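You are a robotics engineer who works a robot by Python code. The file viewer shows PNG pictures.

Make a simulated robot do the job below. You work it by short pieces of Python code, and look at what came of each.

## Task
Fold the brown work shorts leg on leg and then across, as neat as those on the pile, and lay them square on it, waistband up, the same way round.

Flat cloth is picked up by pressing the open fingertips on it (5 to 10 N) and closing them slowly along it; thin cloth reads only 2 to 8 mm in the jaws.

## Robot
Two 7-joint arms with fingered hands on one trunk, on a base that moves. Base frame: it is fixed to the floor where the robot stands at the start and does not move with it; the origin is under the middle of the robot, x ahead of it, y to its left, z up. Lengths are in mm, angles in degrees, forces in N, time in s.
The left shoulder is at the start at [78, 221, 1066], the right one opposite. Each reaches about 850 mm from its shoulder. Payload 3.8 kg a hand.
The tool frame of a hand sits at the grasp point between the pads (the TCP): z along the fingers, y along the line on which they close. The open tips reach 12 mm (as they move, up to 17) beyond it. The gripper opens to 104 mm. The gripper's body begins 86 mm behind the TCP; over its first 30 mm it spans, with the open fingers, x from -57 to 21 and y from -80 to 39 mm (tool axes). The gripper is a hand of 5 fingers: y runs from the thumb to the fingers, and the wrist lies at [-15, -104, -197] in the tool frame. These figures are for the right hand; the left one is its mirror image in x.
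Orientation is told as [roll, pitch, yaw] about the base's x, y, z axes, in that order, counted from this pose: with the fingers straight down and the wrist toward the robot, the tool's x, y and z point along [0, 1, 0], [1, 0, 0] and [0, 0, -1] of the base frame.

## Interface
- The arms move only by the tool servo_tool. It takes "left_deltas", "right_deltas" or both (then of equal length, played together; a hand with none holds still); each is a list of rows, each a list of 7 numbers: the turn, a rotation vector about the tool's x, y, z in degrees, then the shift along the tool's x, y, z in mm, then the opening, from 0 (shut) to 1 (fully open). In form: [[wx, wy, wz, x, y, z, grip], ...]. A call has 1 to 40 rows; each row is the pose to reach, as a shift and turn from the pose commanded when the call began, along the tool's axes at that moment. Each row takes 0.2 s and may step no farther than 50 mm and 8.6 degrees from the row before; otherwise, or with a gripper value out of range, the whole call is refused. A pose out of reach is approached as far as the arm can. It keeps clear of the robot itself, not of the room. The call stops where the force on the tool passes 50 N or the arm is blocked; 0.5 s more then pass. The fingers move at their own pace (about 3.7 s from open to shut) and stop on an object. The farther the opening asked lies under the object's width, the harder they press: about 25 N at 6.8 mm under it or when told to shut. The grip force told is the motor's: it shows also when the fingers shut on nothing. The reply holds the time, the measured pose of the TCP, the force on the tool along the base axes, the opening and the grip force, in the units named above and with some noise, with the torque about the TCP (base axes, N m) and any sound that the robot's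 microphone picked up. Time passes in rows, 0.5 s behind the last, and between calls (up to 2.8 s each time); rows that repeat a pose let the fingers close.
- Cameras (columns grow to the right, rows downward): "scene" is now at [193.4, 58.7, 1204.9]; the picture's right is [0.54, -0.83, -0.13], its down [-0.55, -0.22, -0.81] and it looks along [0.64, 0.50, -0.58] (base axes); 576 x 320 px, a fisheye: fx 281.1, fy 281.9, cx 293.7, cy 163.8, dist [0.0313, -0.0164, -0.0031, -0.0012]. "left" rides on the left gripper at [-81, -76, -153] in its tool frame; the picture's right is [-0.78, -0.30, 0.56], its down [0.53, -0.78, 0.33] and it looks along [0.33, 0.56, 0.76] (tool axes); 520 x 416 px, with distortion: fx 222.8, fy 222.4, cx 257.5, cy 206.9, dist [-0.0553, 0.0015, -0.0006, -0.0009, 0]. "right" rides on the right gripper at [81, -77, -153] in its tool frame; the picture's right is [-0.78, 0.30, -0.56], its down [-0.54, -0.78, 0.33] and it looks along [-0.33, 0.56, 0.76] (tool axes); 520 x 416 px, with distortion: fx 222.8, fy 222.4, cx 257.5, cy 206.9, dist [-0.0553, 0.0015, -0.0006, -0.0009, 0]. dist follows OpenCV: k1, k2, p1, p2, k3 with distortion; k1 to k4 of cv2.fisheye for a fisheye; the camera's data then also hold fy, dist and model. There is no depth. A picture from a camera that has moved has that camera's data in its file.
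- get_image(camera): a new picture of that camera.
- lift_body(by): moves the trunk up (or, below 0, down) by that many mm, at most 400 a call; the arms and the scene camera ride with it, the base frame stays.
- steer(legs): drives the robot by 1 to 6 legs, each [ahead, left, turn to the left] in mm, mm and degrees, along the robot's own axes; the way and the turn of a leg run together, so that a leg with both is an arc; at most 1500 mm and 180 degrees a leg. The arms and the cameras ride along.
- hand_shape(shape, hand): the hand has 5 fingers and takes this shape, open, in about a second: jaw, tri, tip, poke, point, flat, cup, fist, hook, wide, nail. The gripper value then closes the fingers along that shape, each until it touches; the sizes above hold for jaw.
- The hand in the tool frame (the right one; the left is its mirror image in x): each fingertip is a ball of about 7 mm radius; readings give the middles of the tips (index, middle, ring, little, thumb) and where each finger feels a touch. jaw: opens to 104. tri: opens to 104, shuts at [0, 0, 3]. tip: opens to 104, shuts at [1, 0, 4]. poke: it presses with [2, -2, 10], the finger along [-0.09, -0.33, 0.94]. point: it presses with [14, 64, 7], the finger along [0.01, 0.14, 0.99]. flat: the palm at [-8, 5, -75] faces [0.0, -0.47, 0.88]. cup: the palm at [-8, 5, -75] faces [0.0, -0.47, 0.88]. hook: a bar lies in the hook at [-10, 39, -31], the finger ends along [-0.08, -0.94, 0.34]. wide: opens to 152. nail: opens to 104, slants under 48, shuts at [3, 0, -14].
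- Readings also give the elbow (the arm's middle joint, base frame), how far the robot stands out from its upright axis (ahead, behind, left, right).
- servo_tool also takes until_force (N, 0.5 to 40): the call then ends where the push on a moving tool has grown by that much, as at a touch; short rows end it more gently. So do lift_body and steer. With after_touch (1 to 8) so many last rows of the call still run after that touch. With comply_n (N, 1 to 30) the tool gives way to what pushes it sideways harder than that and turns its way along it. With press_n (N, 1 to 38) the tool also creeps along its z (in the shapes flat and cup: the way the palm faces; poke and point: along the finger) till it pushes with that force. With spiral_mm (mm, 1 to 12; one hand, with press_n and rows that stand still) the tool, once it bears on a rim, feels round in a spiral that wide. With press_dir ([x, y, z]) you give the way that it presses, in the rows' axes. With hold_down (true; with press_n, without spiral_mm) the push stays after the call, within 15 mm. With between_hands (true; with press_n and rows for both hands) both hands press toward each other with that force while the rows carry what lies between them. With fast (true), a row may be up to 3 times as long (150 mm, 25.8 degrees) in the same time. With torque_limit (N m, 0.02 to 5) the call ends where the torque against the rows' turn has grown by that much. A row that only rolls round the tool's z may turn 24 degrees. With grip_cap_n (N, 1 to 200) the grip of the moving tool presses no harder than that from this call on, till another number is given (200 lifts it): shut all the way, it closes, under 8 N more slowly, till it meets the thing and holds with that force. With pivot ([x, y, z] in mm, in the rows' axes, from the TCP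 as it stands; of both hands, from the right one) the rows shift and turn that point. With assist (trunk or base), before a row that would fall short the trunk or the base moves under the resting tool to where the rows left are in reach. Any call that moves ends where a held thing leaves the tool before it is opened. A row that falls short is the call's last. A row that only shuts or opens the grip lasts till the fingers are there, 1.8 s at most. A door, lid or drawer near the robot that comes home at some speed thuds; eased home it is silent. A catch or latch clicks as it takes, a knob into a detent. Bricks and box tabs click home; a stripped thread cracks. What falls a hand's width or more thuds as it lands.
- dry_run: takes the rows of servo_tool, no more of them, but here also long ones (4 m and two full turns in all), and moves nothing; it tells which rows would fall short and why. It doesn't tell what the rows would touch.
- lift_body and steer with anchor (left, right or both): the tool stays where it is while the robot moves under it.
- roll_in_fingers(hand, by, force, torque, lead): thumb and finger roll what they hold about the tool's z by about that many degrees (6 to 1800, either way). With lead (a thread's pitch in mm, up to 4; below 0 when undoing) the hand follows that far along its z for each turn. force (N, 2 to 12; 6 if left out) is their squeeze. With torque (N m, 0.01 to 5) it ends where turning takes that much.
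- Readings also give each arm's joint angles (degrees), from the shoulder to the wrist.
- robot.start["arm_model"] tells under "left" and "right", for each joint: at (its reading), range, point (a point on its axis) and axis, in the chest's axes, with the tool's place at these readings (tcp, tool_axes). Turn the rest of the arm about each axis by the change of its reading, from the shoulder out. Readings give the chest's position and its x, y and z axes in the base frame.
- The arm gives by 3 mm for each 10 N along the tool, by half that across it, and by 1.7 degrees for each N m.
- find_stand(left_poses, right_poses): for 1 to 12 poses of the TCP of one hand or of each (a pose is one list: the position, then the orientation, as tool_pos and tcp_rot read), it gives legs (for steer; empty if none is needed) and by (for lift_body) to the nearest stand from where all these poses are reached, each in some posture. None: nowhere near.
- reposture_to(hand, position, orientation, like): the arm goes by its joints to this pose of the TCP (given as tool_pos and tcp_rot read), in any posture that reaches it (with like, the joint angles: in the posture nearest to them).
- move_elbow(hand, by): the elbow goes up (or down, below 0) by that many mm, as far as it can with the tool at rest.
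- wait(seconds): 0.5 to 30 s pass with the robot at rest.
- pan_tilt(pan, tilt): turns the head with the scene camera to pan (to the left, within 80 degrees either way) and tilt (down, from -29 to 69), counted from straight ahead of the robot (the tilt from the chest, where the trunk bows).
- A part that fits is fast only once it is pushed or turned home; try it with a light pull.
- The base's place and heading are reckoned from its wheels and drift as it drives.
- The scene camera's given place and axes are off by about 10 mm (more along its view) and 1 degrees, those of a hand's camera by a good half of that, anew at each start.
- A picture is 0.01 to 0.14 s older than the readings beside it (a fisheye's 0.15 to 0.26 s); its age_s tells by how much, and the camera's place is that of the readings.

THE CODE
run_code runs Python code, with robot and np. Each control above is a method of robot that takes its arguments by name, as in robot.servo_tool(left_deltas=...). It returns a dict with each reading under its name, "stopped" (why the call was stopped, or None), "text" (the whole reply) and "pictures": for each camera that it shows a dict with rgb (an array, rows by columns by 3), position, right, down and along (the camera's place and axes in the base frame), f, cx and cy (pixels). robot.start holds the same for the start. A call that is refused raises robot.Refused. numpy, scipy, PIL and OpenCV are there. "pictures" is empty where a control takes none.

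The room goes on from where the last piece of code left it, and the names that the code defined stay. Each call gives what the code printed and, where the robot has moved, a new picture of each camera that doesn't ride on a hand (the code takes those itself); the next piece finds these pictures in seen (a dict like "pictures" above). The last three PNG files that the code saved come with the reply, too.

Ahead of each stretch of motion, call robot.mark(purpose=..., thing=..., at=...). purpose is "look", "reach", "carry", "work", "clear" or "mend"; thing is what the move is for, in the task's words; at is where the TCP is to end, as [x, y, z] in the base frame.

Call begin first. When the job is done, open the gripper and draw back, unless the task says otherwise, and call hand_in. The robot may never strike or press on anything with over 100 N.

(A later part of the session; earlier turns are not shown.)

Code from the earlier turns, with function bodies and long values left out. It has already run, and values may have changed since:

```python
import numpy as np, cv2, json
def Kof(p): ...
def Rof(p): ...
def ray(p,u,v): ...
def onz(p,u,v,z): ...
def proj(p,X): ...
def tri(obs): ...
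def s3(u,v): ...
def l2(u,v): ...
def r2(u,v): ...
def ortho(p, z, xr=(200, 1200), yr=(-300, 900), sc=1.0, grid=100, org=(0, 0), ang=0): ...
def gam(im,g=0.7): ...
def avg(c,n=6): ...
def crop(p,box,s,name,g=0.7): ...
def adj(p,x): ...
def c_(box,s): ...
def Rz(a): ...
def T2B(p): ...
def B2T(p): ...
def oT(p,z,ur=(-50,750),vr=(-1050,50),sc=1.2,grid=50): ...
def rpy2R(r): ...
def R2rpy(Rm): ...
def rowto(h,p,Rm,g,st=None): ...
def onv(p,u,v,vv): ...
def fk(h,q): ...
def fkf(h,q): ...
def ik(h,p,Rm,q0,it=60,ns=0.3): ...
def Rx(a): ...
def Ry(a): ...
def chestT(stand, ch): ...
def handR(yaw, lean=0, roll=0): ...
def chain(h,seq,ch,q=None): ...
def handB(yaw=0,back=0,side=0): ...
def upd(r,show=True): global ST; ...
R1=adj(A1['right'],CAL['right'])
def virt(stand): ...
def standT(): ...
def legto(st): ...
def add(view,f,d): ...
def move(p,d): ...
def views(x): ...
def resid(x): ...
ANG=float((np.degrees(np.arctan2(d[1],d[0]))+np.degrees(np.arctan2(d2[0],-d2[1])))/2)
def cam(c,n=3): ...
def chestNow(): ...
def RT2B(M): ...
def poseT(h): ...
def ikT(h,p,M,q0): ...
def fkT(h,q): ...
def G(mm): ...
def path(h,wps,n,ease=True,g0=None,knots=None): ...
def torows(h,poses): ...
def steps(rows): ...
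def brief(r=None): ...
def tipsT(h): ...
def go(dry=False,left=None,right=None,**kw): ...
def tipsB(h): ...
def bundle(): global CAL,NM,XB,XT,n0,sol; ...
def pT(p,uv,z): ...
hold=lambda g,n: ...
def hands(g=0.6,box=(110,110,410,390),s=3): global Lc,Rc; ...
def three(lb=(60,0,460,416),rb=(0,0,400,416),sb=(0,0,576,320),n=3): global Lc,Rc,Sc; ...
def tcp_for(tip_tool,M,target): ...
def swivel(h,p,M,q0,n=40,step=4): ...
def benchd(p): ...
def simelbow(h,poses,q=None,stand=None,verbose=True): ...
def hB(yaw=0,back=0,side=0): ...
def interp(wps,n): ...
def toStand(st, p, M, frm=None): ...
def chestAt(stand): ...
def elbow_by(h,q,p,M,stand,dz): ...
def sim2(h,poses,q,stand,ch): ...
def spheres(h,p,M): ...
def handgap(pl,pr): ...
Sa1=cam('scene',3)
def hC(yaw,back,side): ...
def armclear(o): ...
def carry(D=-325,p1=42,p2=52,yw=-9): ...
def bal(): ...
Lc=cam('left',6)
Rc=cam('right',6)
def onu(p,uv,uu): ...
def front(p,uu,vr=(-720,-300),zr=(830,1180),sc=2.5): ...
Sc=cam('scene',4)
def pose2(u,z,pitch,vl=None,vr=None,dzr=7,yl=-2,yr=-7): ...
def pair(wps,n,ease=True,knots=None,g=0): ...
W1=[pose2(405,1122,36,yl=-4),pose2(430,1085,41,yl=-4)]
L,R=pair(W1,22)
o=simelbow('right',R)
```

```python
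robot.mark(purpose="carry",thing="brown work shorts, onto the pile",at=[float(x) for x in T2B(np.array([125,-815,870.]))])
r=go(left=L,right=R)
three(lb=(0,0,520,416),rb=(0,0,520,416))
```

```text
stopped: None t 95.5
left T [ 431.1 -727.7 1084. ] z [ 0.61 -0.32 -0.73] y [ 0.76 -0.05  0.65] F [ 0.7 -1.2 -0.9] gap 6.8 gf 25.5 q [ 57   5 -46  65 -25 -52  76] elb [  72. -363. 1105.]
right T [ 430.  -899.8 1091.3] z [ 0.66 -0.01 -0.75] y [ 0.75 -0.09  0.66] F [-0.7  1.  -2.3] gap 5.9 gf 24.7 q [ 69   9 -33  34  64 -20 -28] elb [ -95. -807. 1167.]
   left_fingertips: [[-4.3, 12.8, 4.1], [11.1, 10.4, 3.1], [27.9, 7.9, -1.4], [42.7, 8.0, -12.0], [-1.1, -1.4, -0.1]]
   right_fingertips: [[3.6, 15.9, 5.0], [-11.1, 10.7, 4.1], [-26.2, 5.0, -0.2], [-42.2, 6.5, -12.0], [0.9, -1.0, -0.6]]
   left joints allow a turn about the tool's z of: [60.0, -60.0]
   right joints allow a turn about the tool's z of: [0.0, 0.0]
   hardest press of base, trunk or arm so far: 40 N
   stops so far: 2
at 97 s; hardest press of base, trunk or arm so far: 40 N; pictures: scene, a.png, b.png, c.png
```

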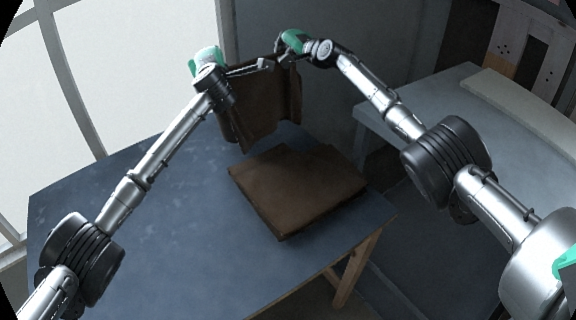

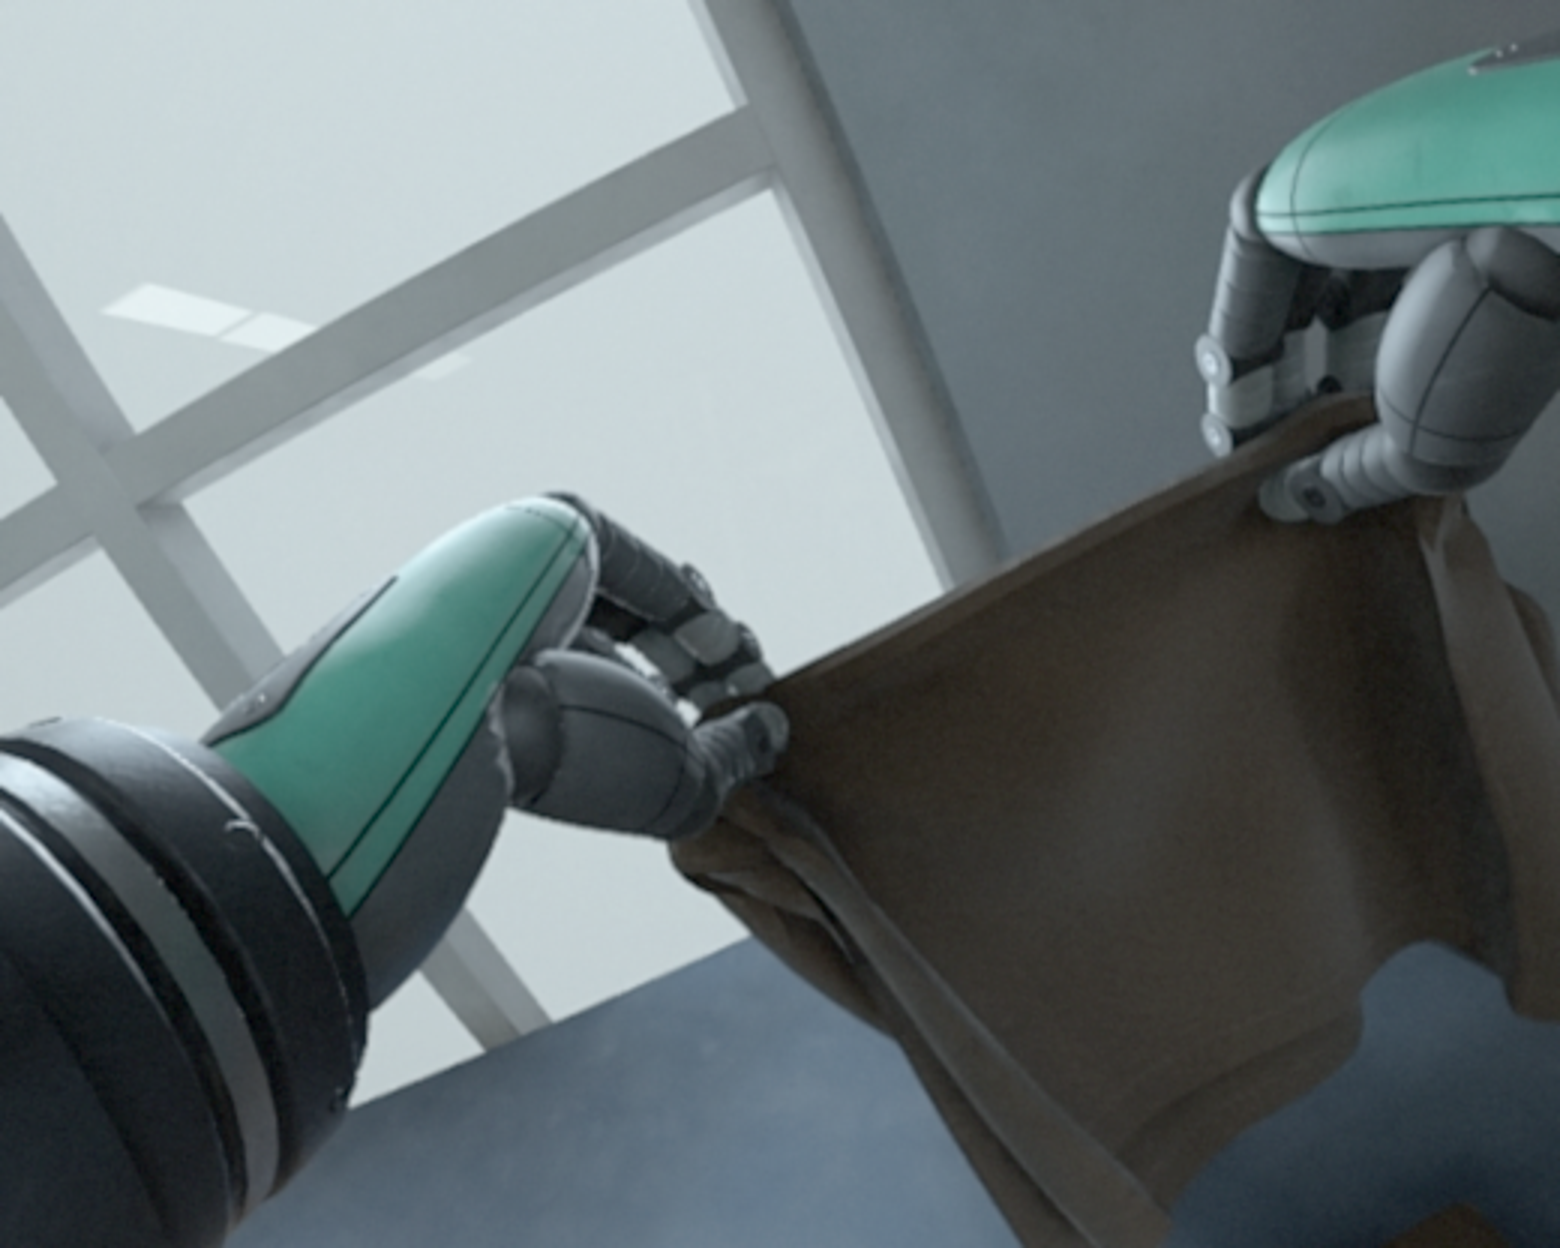

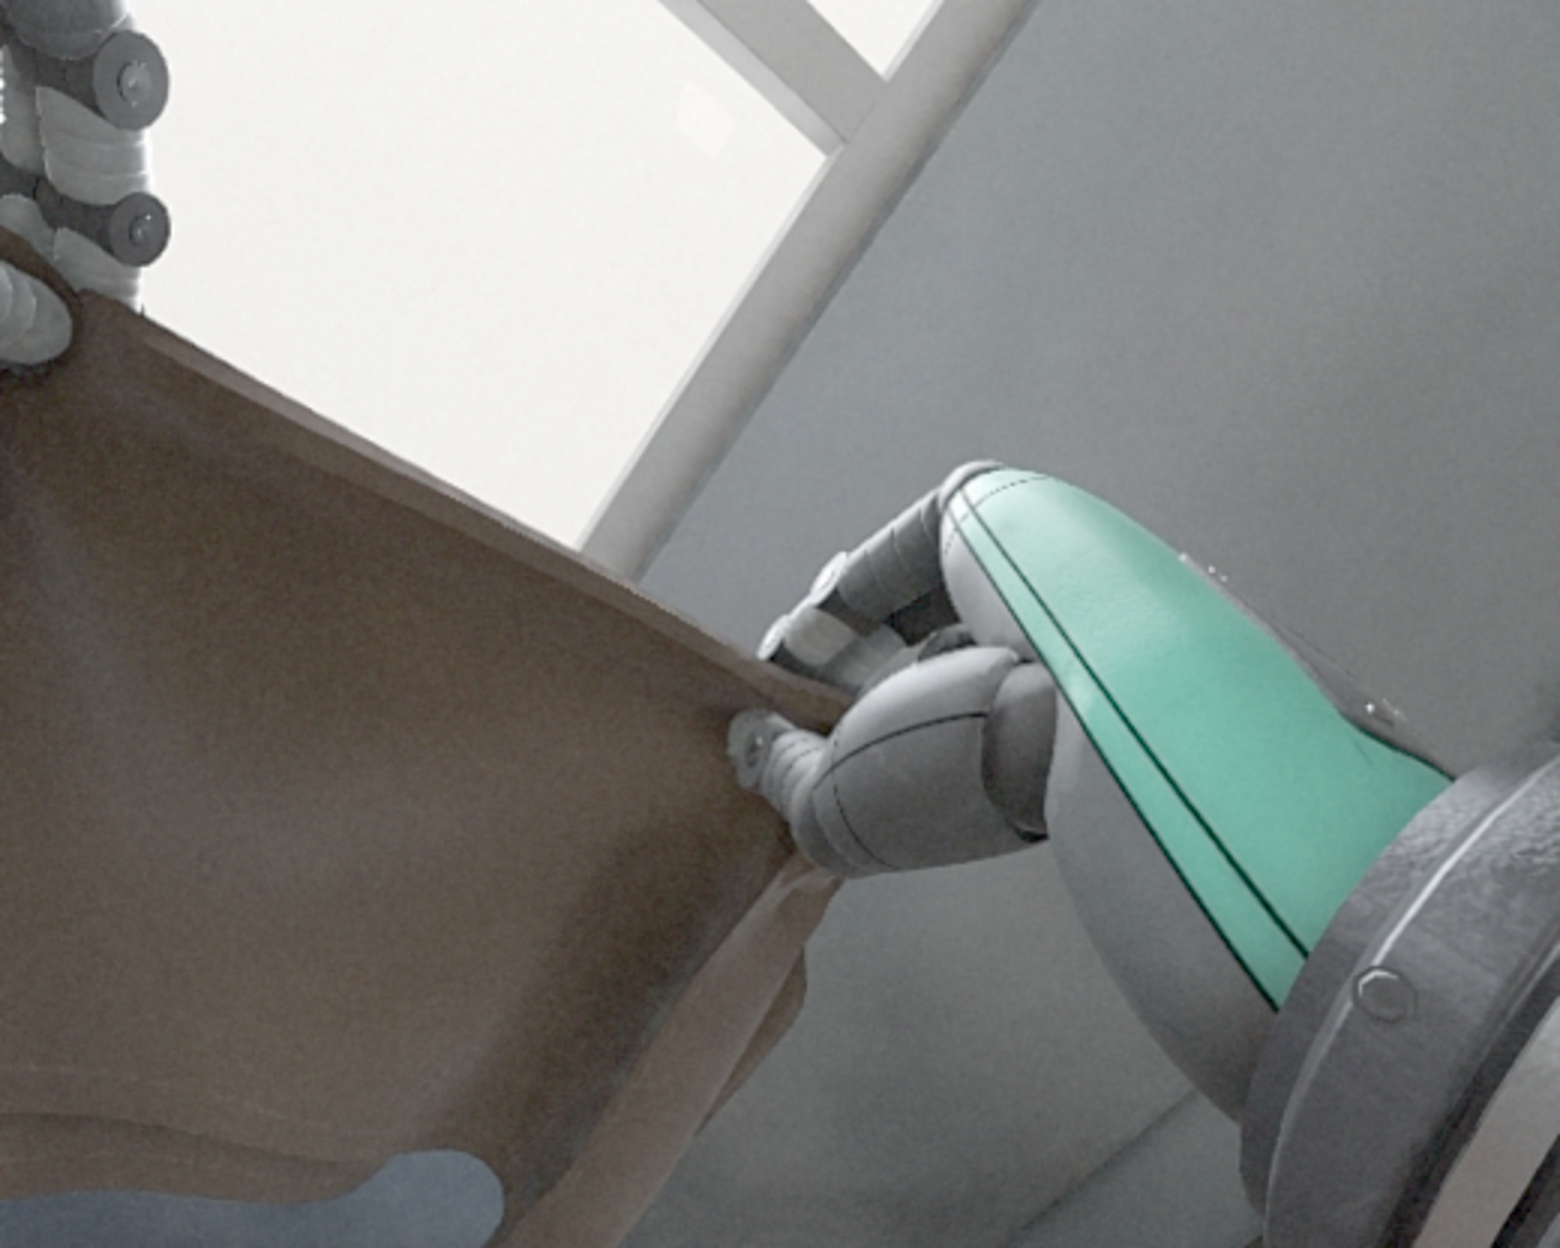

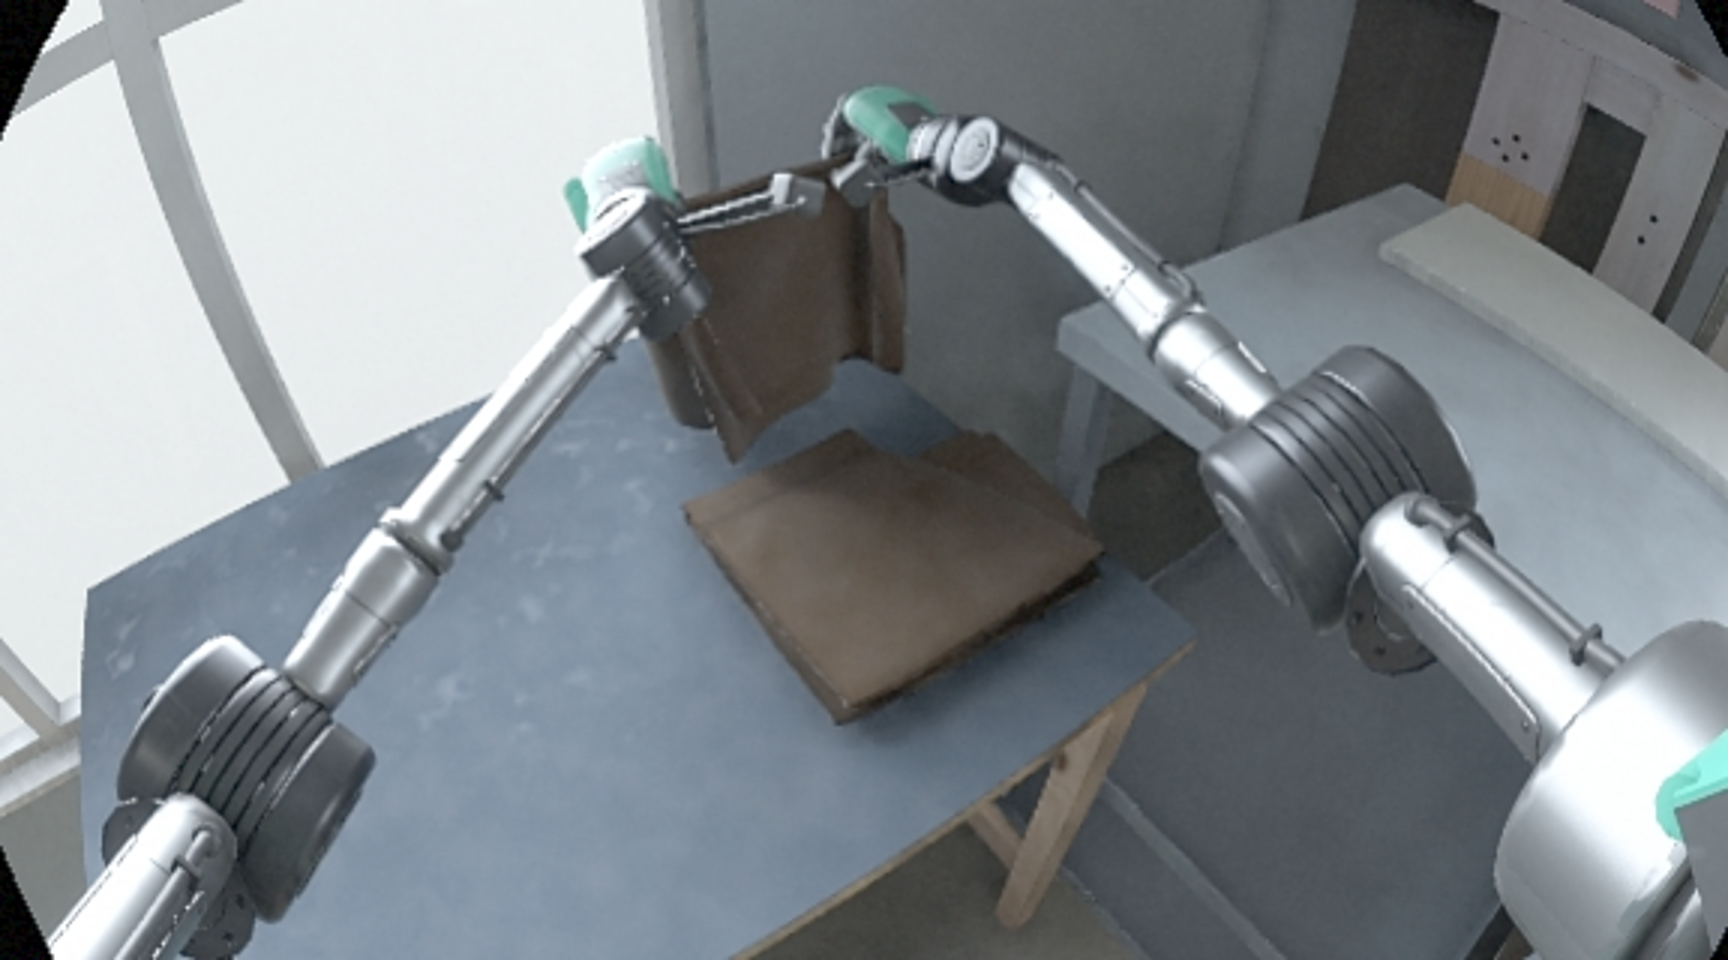

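```python
def t3(*obs):
    X,res=tri([(p,u,v) for p,(u,v) in obs]); return B2T(X).round(),np.round(res,1)
k=lambda x,y:((x+.5)/3-.5,(y+.5)/3-.5)
print('right hem corner',t3((Sc,k(890,371)),(Lc,k(1535,1018))))
print('notch',t3((Sc,k(850,358)),(Lc,k(1430,942)),(Rc,k(440,1150))))
print('lobe',t3((Sc,k(830,390)),(Lc,k(1355,1045)),(Rc,k(345,1195))))
for uu in(400,430,460,490):
    def onu(p,uv,uu):
        c=B2T(p['position']);d=Rz(-ANG)@ray(p,*uv);return (c+d*(uu-c[0])/d[0]).round()
    print(uu,onu(Sc,k(735,462),uu),onu(Sc,k(760,412),uu),onu(Sc,k(690,425),uu),onu(Sc,k(890,371),uu))
crop(Sc,(190,30,340,200),7,'c.png',0.55)
```

```text
right hem corner (array([ 387., -924.,  878.]), array([3.9, 3.9]))
notch (array([ 431., -910.,  881.]), array([3.7, 9.3, 8.3]))
lobe (array([ 433., -883.,  844.]), array([1.2, 4.5, 3.6]))
400 [ 400. -751.  836.] [ 400. -784.  883.] [ 400. -712.  902.] [ 400. -937.  867.]
430 [ 430. -763.  807.] [ 430. -798.  857.] [ 430. -722.  876.] [ 430. -960.  840.]
460 [ 460. -776.  778.] [ 460. -812.  830.] [ 460. -733.  851.] [ 460. -982.  812.]
490 [ 490. -788.  749.] [ 490. -826.  804.] [ 490. -743.  825.] [  490. -1004.   785.]
at 97 s; hardest press of base, trunk or arm so far: 40 N; pictures: c.png
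```

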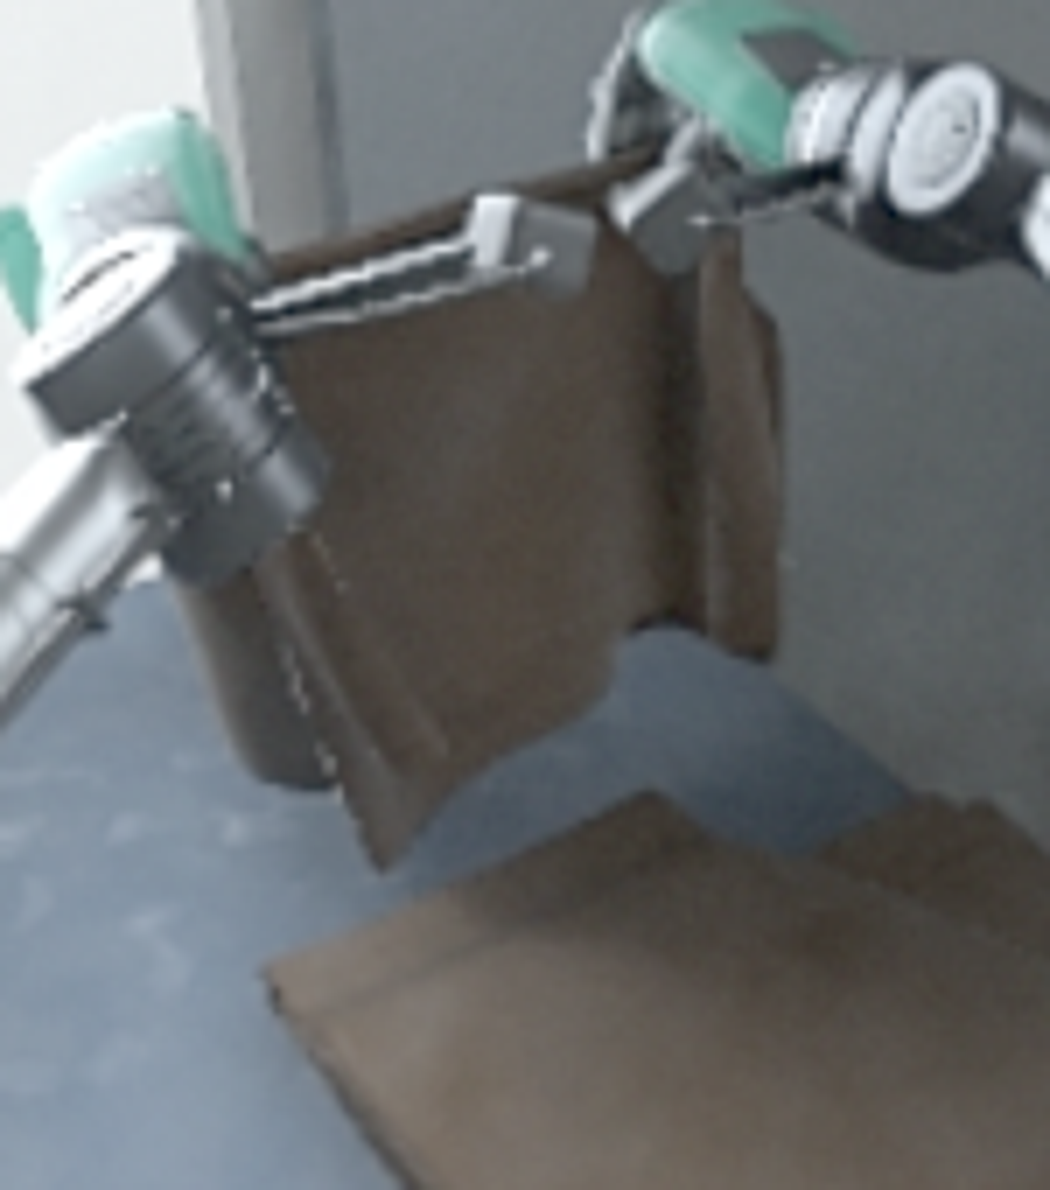

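```python
W2=[pose2(424,1062,42,yl=-4),pose2(365,1040,43,yl=-4),pose2(270,975,48,yl=-4)]
L,R=pair(W2,18)
print('gap',handgap(L,R))
o=simelbow('right',R);print([round(armclear(x)) for x in o])
print([x[0].round().astype(int).tolist() for x in o])
o2=simelbow('left',L)
go(True,left=L,right=R)
print([ (a[0].round().tolist()) for a,b in list(zip(L,R))])
```

```text
gap [-1, 0, 0, -1, -1, -1, -1, -1, -1, -1, -1, -1, -1, -1, -1, -1, -1, -1]
  right [ 68   9 -33  34  66 -19 -31] err 0.0 0.0 elb [ -96. -807. 1163.] wr [ 219. -903. 1162.] bench 261 198
  right [ 63  11 -32  40  65 -18 -29] err 0.0 0.0 elb [-111. -814. 1139.] wr [ 206. -905. 1139.] bench 240 177
  right [ 52  18 -30  58  52 -20 -14] err 0.0 0.0 elb [-154. -833. 1098.] wr [ 166. -904. 1125.] bench 202 166
  right [ 43  23 -27  70  48 -19 -11] err 0.0 0.0 elb [-196. -840. 1067.] wr [ 126. -904. 1101.] bench 181 148
  right [ 35  27 -26  78  49 -16 -10] err 0.0 0.0 elb [-233. -845. 1048.] wr [  90. -904. 1073.] bench 170 129
  right [ 29  30 -26  81  51 -11 -11] err 0.0 0.0 elb [-261. -849. 1040.] wr [  63. -904. 1047.] bench 163 115
  right [ 27  32 -27  83  52  -9 -11] err 0.0 0.0 elb [-273. -852. 1039.] wr [  52. -904. 1035.] bench 160 110
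  min bench elbow/wrist 160 110 max err 0.0
[136, 127, 120, 115, 111, 107, 104, 99, 93, 86, 79, 73, 67, 61, 57, 53, 50, 48]
[[68, 9, -33, 34, 66, -19, -31], [67, 9, -32, 35, 67, -18, -33], [65, 10, -32, 36, 68, -18, -33], [63, 11, -32, 40, 65, -18, -29], [60, 14, -32, 46, 61, -18, -24], [56, 16, -32, 52, 56, -19, -18], [52, 18, -30, 58, 52, -20, -14], [49, 20, -29, 63, 49, -21, -12], [46, 21, -28, 67, 49, -20, -11], [43, 23, -27, 70, 48, -19, -11], [40, 24, -26, 73, 48, -18, -10], [37, 25, -26, 76, 48, -17, -10], [35, 27, -26, 78, 49, -16, -10], [33, 28, -26, 79, 49, -14, -11], [31, 29, -26, 80, 50, -13, -11], [29, 30, -26, 81, 51, -11, -11], [28, 31, -26, 82, 52, -10, -11], [27, 32, -27, 83, 52, -9, -11]]
  left [ 56   5 -47  64 -26 -51  77] err 0.0 0.0 elb [  71. -363. 1102.] wr [ 235. -645. 1148.] bench 651 392
  left [ 53   5 -48  66 -31 -51  81] err 0.0 0.0 elb [  63. -359. 1089.] wr [ 221. -646. 1124.] bench 653 382
  left [ 48   6 -49  74 -34 -56  81] err 0.0 0.0 elb [  50. -347. 1068.] wr [ 182. -646. 1110.] bench 662 377
  left [ 43   7 -52  80 -39 -60  84] err 0.0 0.0 elb [  34. -337. 1048.] wr [ 141. -646. 1087.] bench 670 371
  left [ 38   7 -55  83 -46 -62  88] err 0.0 0.0 elb [  18. -330. 1032.] wr [ 105. -646. 1058.] bench 676 365
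  left [ 35   7 -58  84 -51 -64  91] err 0.0 0.0 elb [   5. -325. 1022.] wr [  79. -646. 1033.] bench 680 361
  left [ 34   7 -59  84 -53 -64  93] err 0.0 0.0 elb [-1.000e+00 -3.240e+02  1.017e+03] wr [  68. -646. 1021.] bench 682 360
  min bench elbow/wrist 651 360 max err 0.0
{'left_deltas': (np.float64(15.4), np.float64(0.6)), 'right_deltas': (np.float64(15.4), np.float64(0.6))}
every row is in reach
left fingertips at the last pose, as now bent (base frame): [[810.0, 55.0, 983.0], [806.0, 70.0, 979.0], [799.0, 85.0, 977.0], [789.0, 100.0, 981.0], [798.0, 55.0, 974.0]]
right fingertips at the last pose, as now bent (base frame): [[876.0, -96.0, 991.0], [877.0, -110.0, 988.0], [876.0, -128.0, 985.0], [873.0, -145.0, 994.0], [862.0, -103.0, 983.0]]
[[430.0, -728.0, 1077.0], [428.0, -729.0, 1069.0], [424.0, -729.0, 1062.0], [418.0, -729.0, 1057.0], [407.0, -729.0, 1053.0], [394.0, -729.0, 1049.0], [379.0, -729.0, 1045.0], [365.0, -729.0, 1040.0], [352.0, -729.0, 1034.0], [340.0, -729.0, 1027.0], [328.0, -729.0, 1020.0], [317.0, -729.0, 1012.0], [306.0, -729.0, 1005.0], [297.0, -729.0, 998.0], [288.0, -729.0, 991.0], [281.0, -729.0, 985.0], [275.0, -729.0, 979.0], [270.0, -729.0, 975.0]]
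at 97 s; hardest press of base, trunk or arm so far: 40 N; pictures: scene
```

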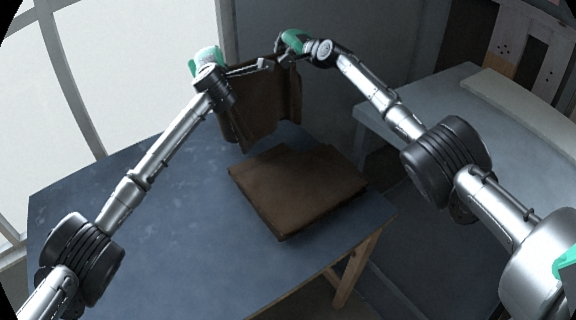

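```python
r=go(left=L,right=R)
three(lb=(0,0,520,416),rb=(0,0,520,416),sb=(180,60,420,280))
crop(Sc,(190,80,400,270),6,'c.png',0.55)
```

```text
stopped: None t 101.3
left T [ 269.9 -729.2  975. ] z [ 0.69 -0.32 -0.64] y [ 0.67 -0.05  0.74] F [ 0.9 -0.5 -0.1] gap 6.5 gf 24.9 q [ 35   7 -60  84 -52 -65  93] elb [   3. -324. 1020.]
right T [ 268.8 -901.6  983.1] z [ 0.74 -0.02 -0.67] y [ 0.67 -0.08  0.74] F [-0.3  0.4 -2.3] gap 5.8 gf 25.2 q [ 28  33 -27  83  52  -9 -10] elb [-275. -855. 1041.]
   left_fingertips: [[-4.3, 12.8, 4.1], [10.9, 10.6, 3.0], [27.9, 7.9, -1.4], [42.7, 8.0, -12.0], [-1.1, -1.4, -0.1]]
   right_fingertips: [[3.6, 15.9, 5.0], [-11.1, 10.7, 4.1], [-26.2, 5.0, -0.2], [-42.2, 6.5, -12.0], [0.9, -1.0, -0.6]]
   left joints allow a turn about the tool's z of: [120.0, -50.0]
   right joints allow a turn about the tool's z of: [30.0, 0.0]
   hardest press of base, trunk or arm so far: 40 N
   stops so far: 2
at 101 s; hardest press of base, trunk or arm so far: 40 N; pictures: scene, a.png, b.png, c.png
```

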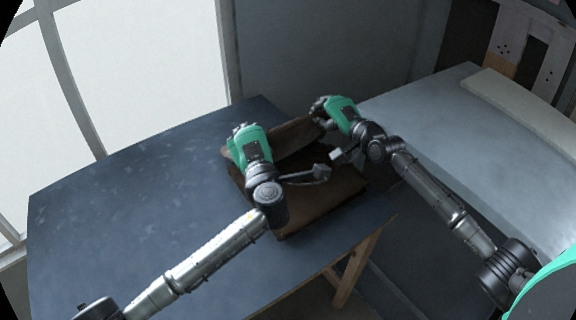

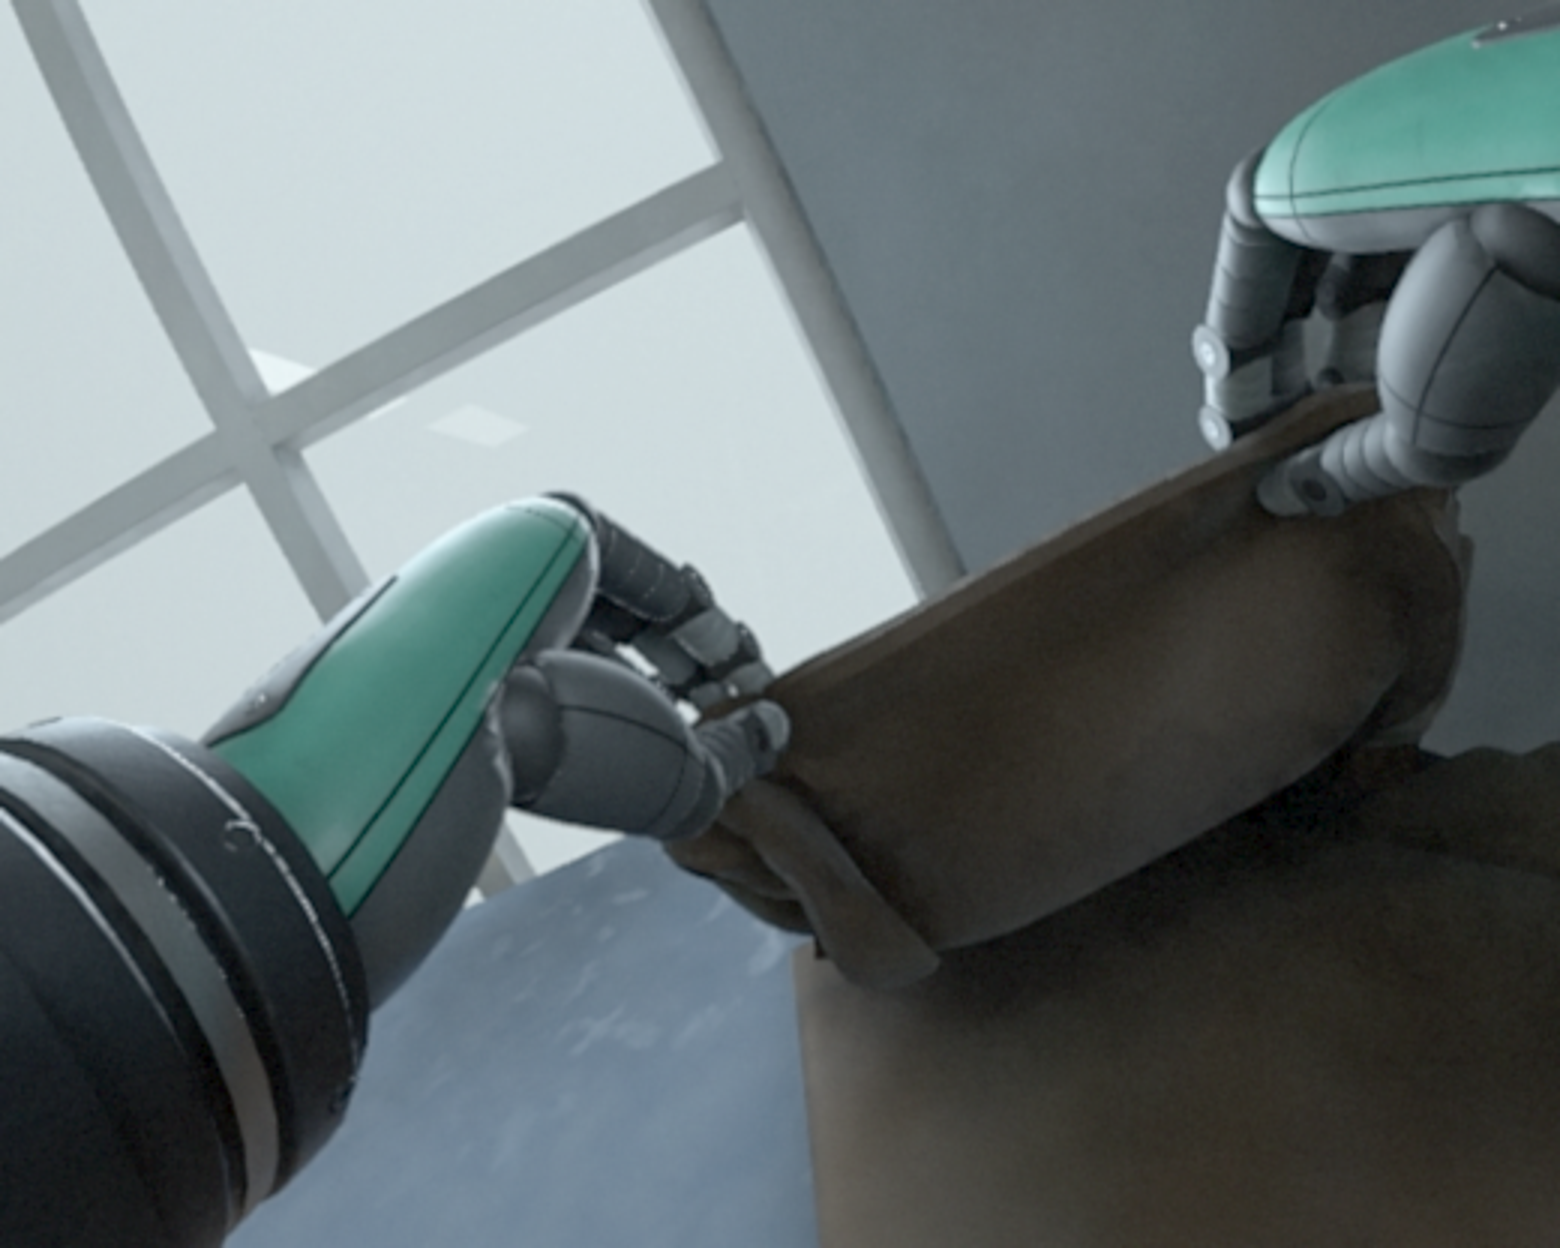

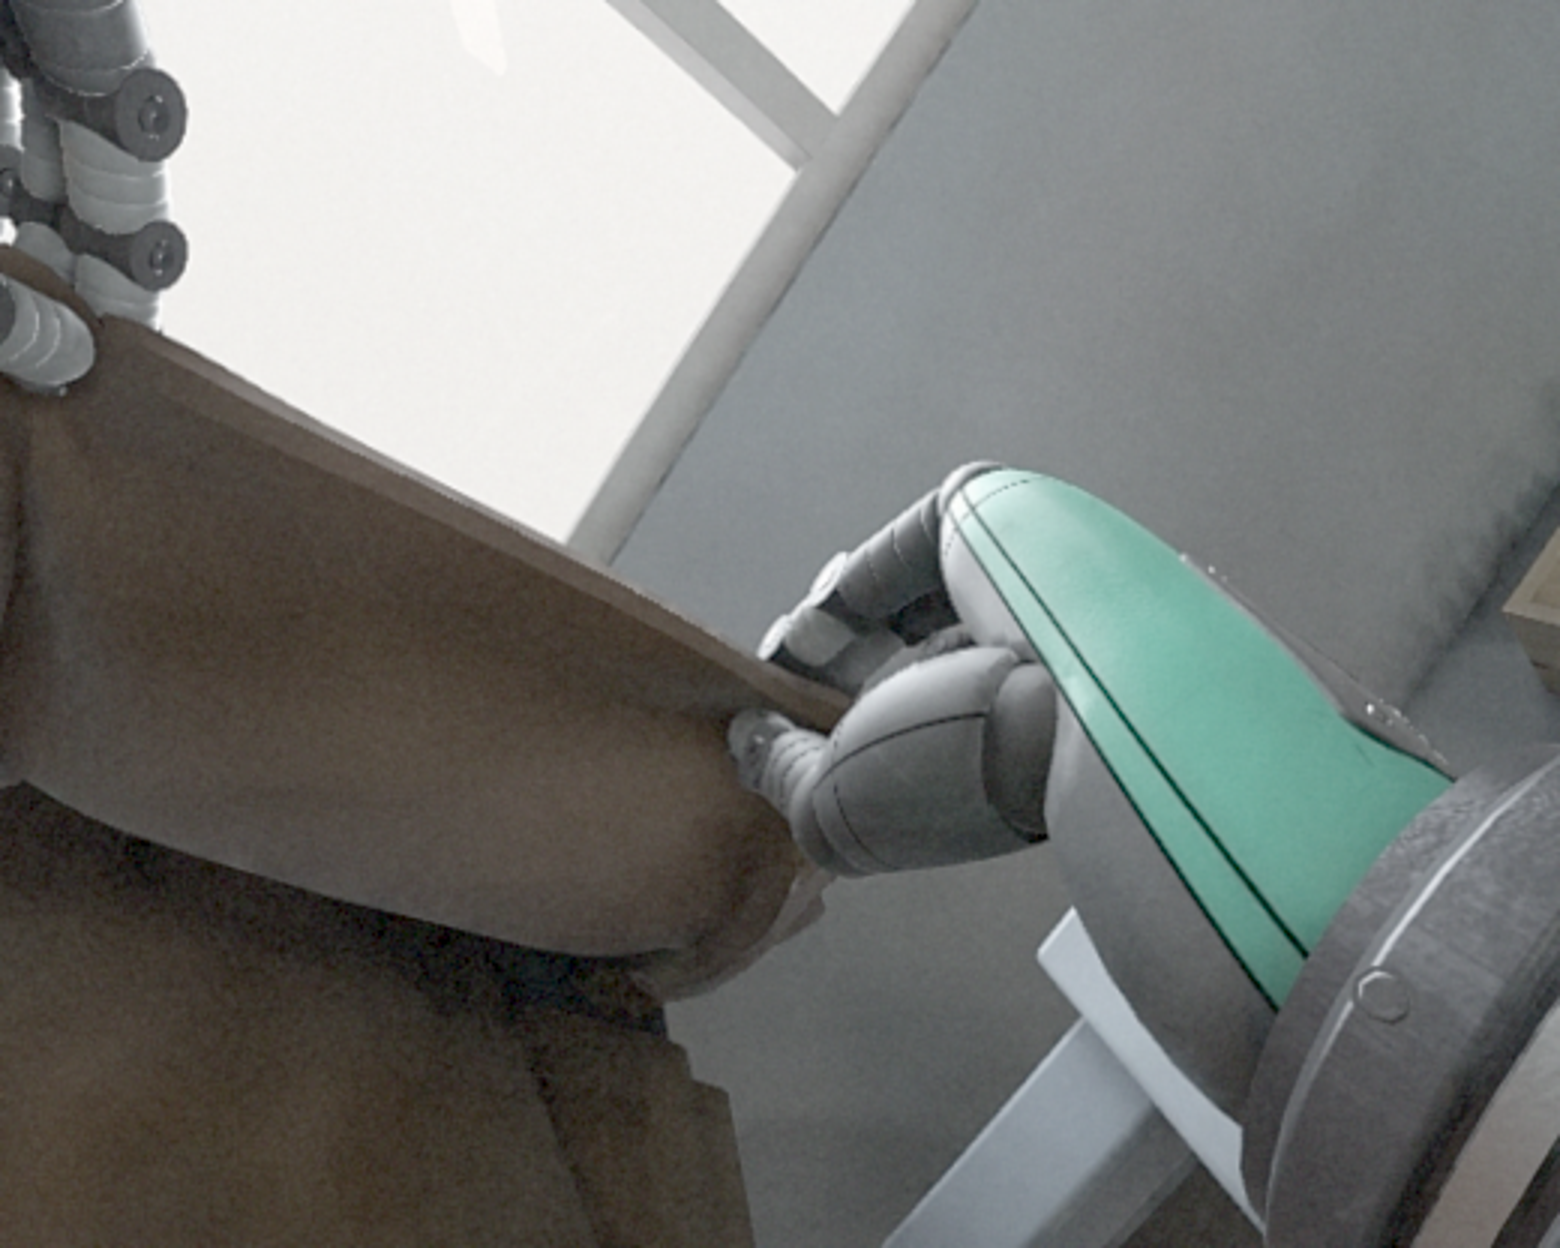

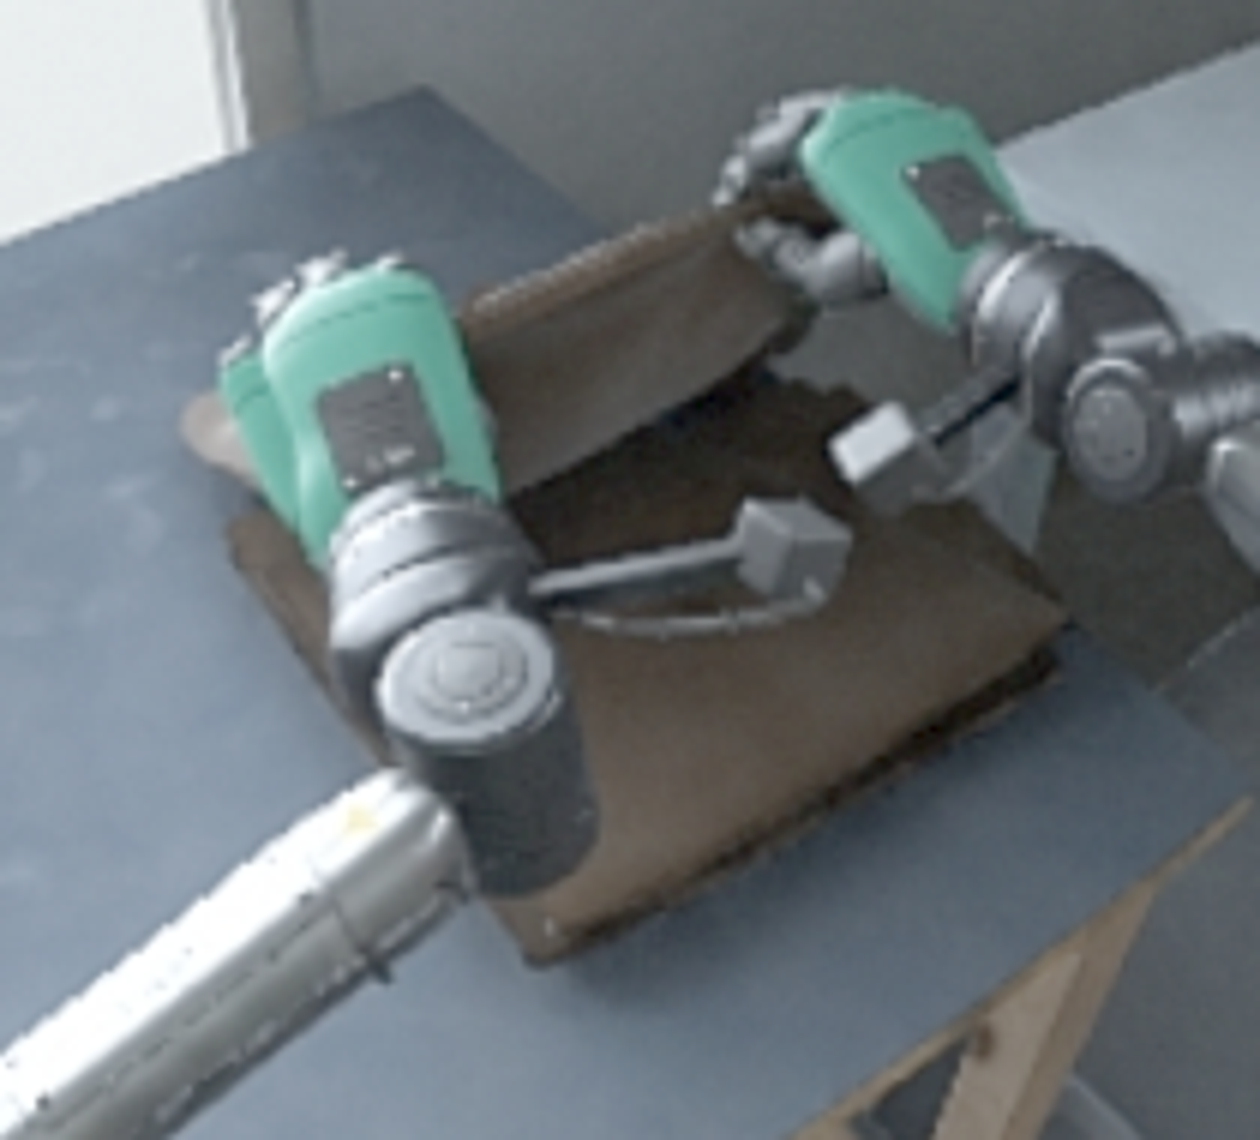

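```python
Lc=cam('left',6);Rc=cam('right',4)
crop(Lc,(200,210,350,360),8,'a.png',0.42)
crop(Rc,(0,80,120,300),6,'b.png',0.42)
print(t3((Lc,k(938,965)),(Rc,k(22,781))))
print(pT(Lc,k(795,950),847),pT(Lc,k(820,1240),847),pT(Lc,k(850,980),850),pT(Lc,k(818,957),850))
print(B2T(Lc['position']),B2T(Rc['position']))
```

```text
(array([ 317., -744.,  850.]), array([6.8, 6.8]))
[ 357.63951734 -686.20277555  847.        ] [ 226.64794076 -686.78461748  847.        ] [ 318.75305719 -710.03005292  850.        ] [ 341.29089745 -697.85556172  850.        ]
[  79.57987182 -757.75122115 1028.04473379] [ 115.52135983 -819.05482987 1031.35589817]
at 101 s; hardest press of base, trunk or arm so far: 40 N; pictures: a.png, b.png
```

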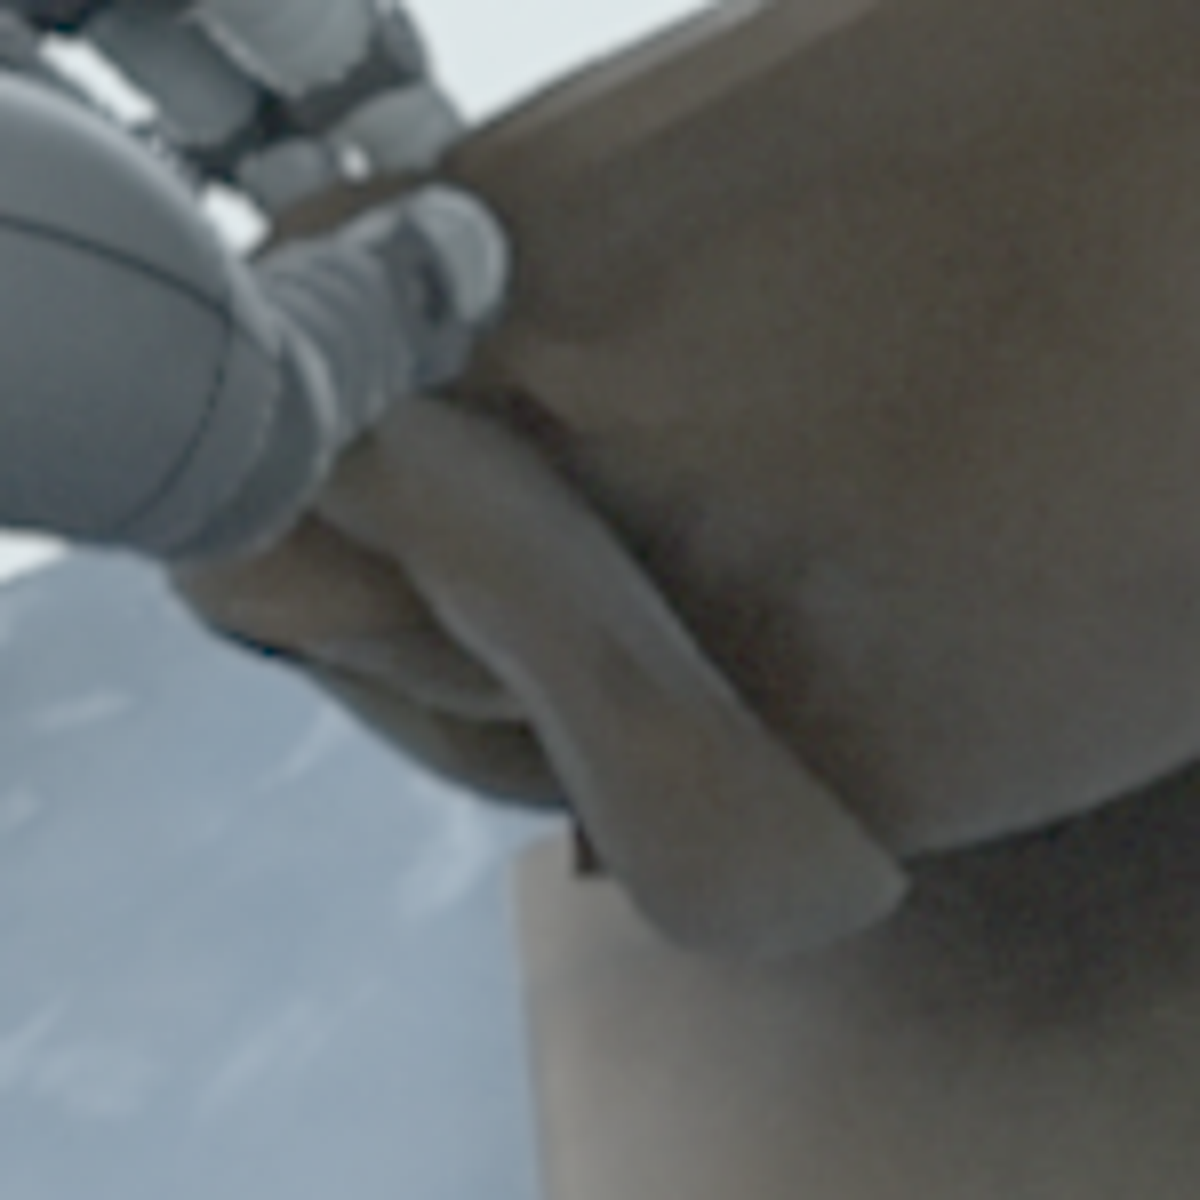

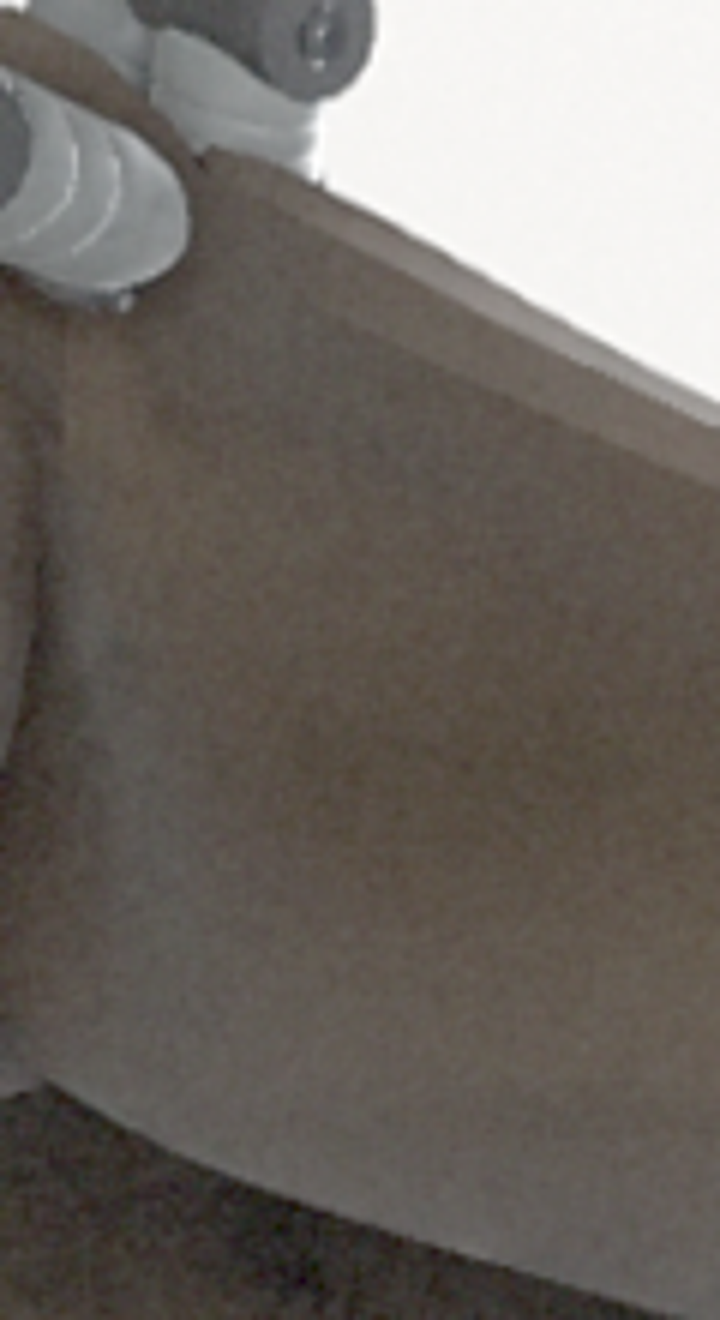

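```python
import os,glob
pics=[n for n,v in globals().items() if isinstance(v,dict) and 'rgb' in v]
print(pics)
print(sorted(glob.glob('*.png'),key=os.path.getmtime)[-40:])
for n in pics:
    p=globals()[n];print(n,p['rgb'].shape,B2T(p['position']).round())
```

```text
['S', 'Sa', 'La', 'Ra', 'S1', 'L1', 'R1', 'S2', 'L2', 'R2', 'L3', 'R3', 'rawL3', 'rawR3', 'raw', 'Lc', 'Rc', 'Sc', 'Sa1']
['scene0.png', 'left0.png', 'right0.png', 'o_scene.png', 'o_left.png', 'o_right.png', 'c.png', 'a.png', 'b.png']
S (320, 576, 3) [-287. -493. 1205.]
Sa (320, 576, 3) [-285. -487. 1203.]
La (416, 520, 3) [ -51. -270. 1291.]
Ra (416, 520, 3) [-102. -475. 1261.]
S1 (320, 576, 3) [-381. -534. 1275.]
L1 (416, 520, 3) [ -50. -271. 1391.]
R1 (416, 520, 3) [-102. -475. 1361.]
S2 (320, 576, 3) [ -39. -349. 1282.]
L2 (416, 520, 3) [  63.   61. 1392.]
R2 (416, 520, 3) [ 148. -131. 1362.]
L3 (416, 520, 3) [-1.000e+00  4.500e+01  1.022e+03]
R3 (416, 520, 3) [ 359. -233. 1032.]
rawL3 (416, 520, 3) [   6.   35. 1018.]
rawR3 (416, 520, 3) [ 350. -236. 1033.]
raw (416, 520, 3) [ 350. -236. 1033.]
Lc (416, 520, 3) [  80. -758. 1028.]
Rc (416, 520, 3) [ 116. -819. 1031.]
Sc (320, 576, 3) [-172. -512. 1388.]
Sa1 (320, 576, 3) [ -39. -547. 1281.]
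at 101 s; hardest press of base, trunk or arm so far: 40 N; pictures: none, as the robot has not moved
```

```python
from PIL import Image
def sv(im,name): Image.fromarray(np.asarray(im)).save(name)
a=oT(Sa1,820,ur=(-50,750),vr=(-1050,50),sc=1.4);sv(a,'a.png')
b=oT(R1,820,ur=(-50,750),vr=(-1050,50),sc=1.4);sv(b,'b.png')
```

```text
at 101 s; hardest press of base, trunk or arm so far: 40 N; pictures: a.png, b.png
```

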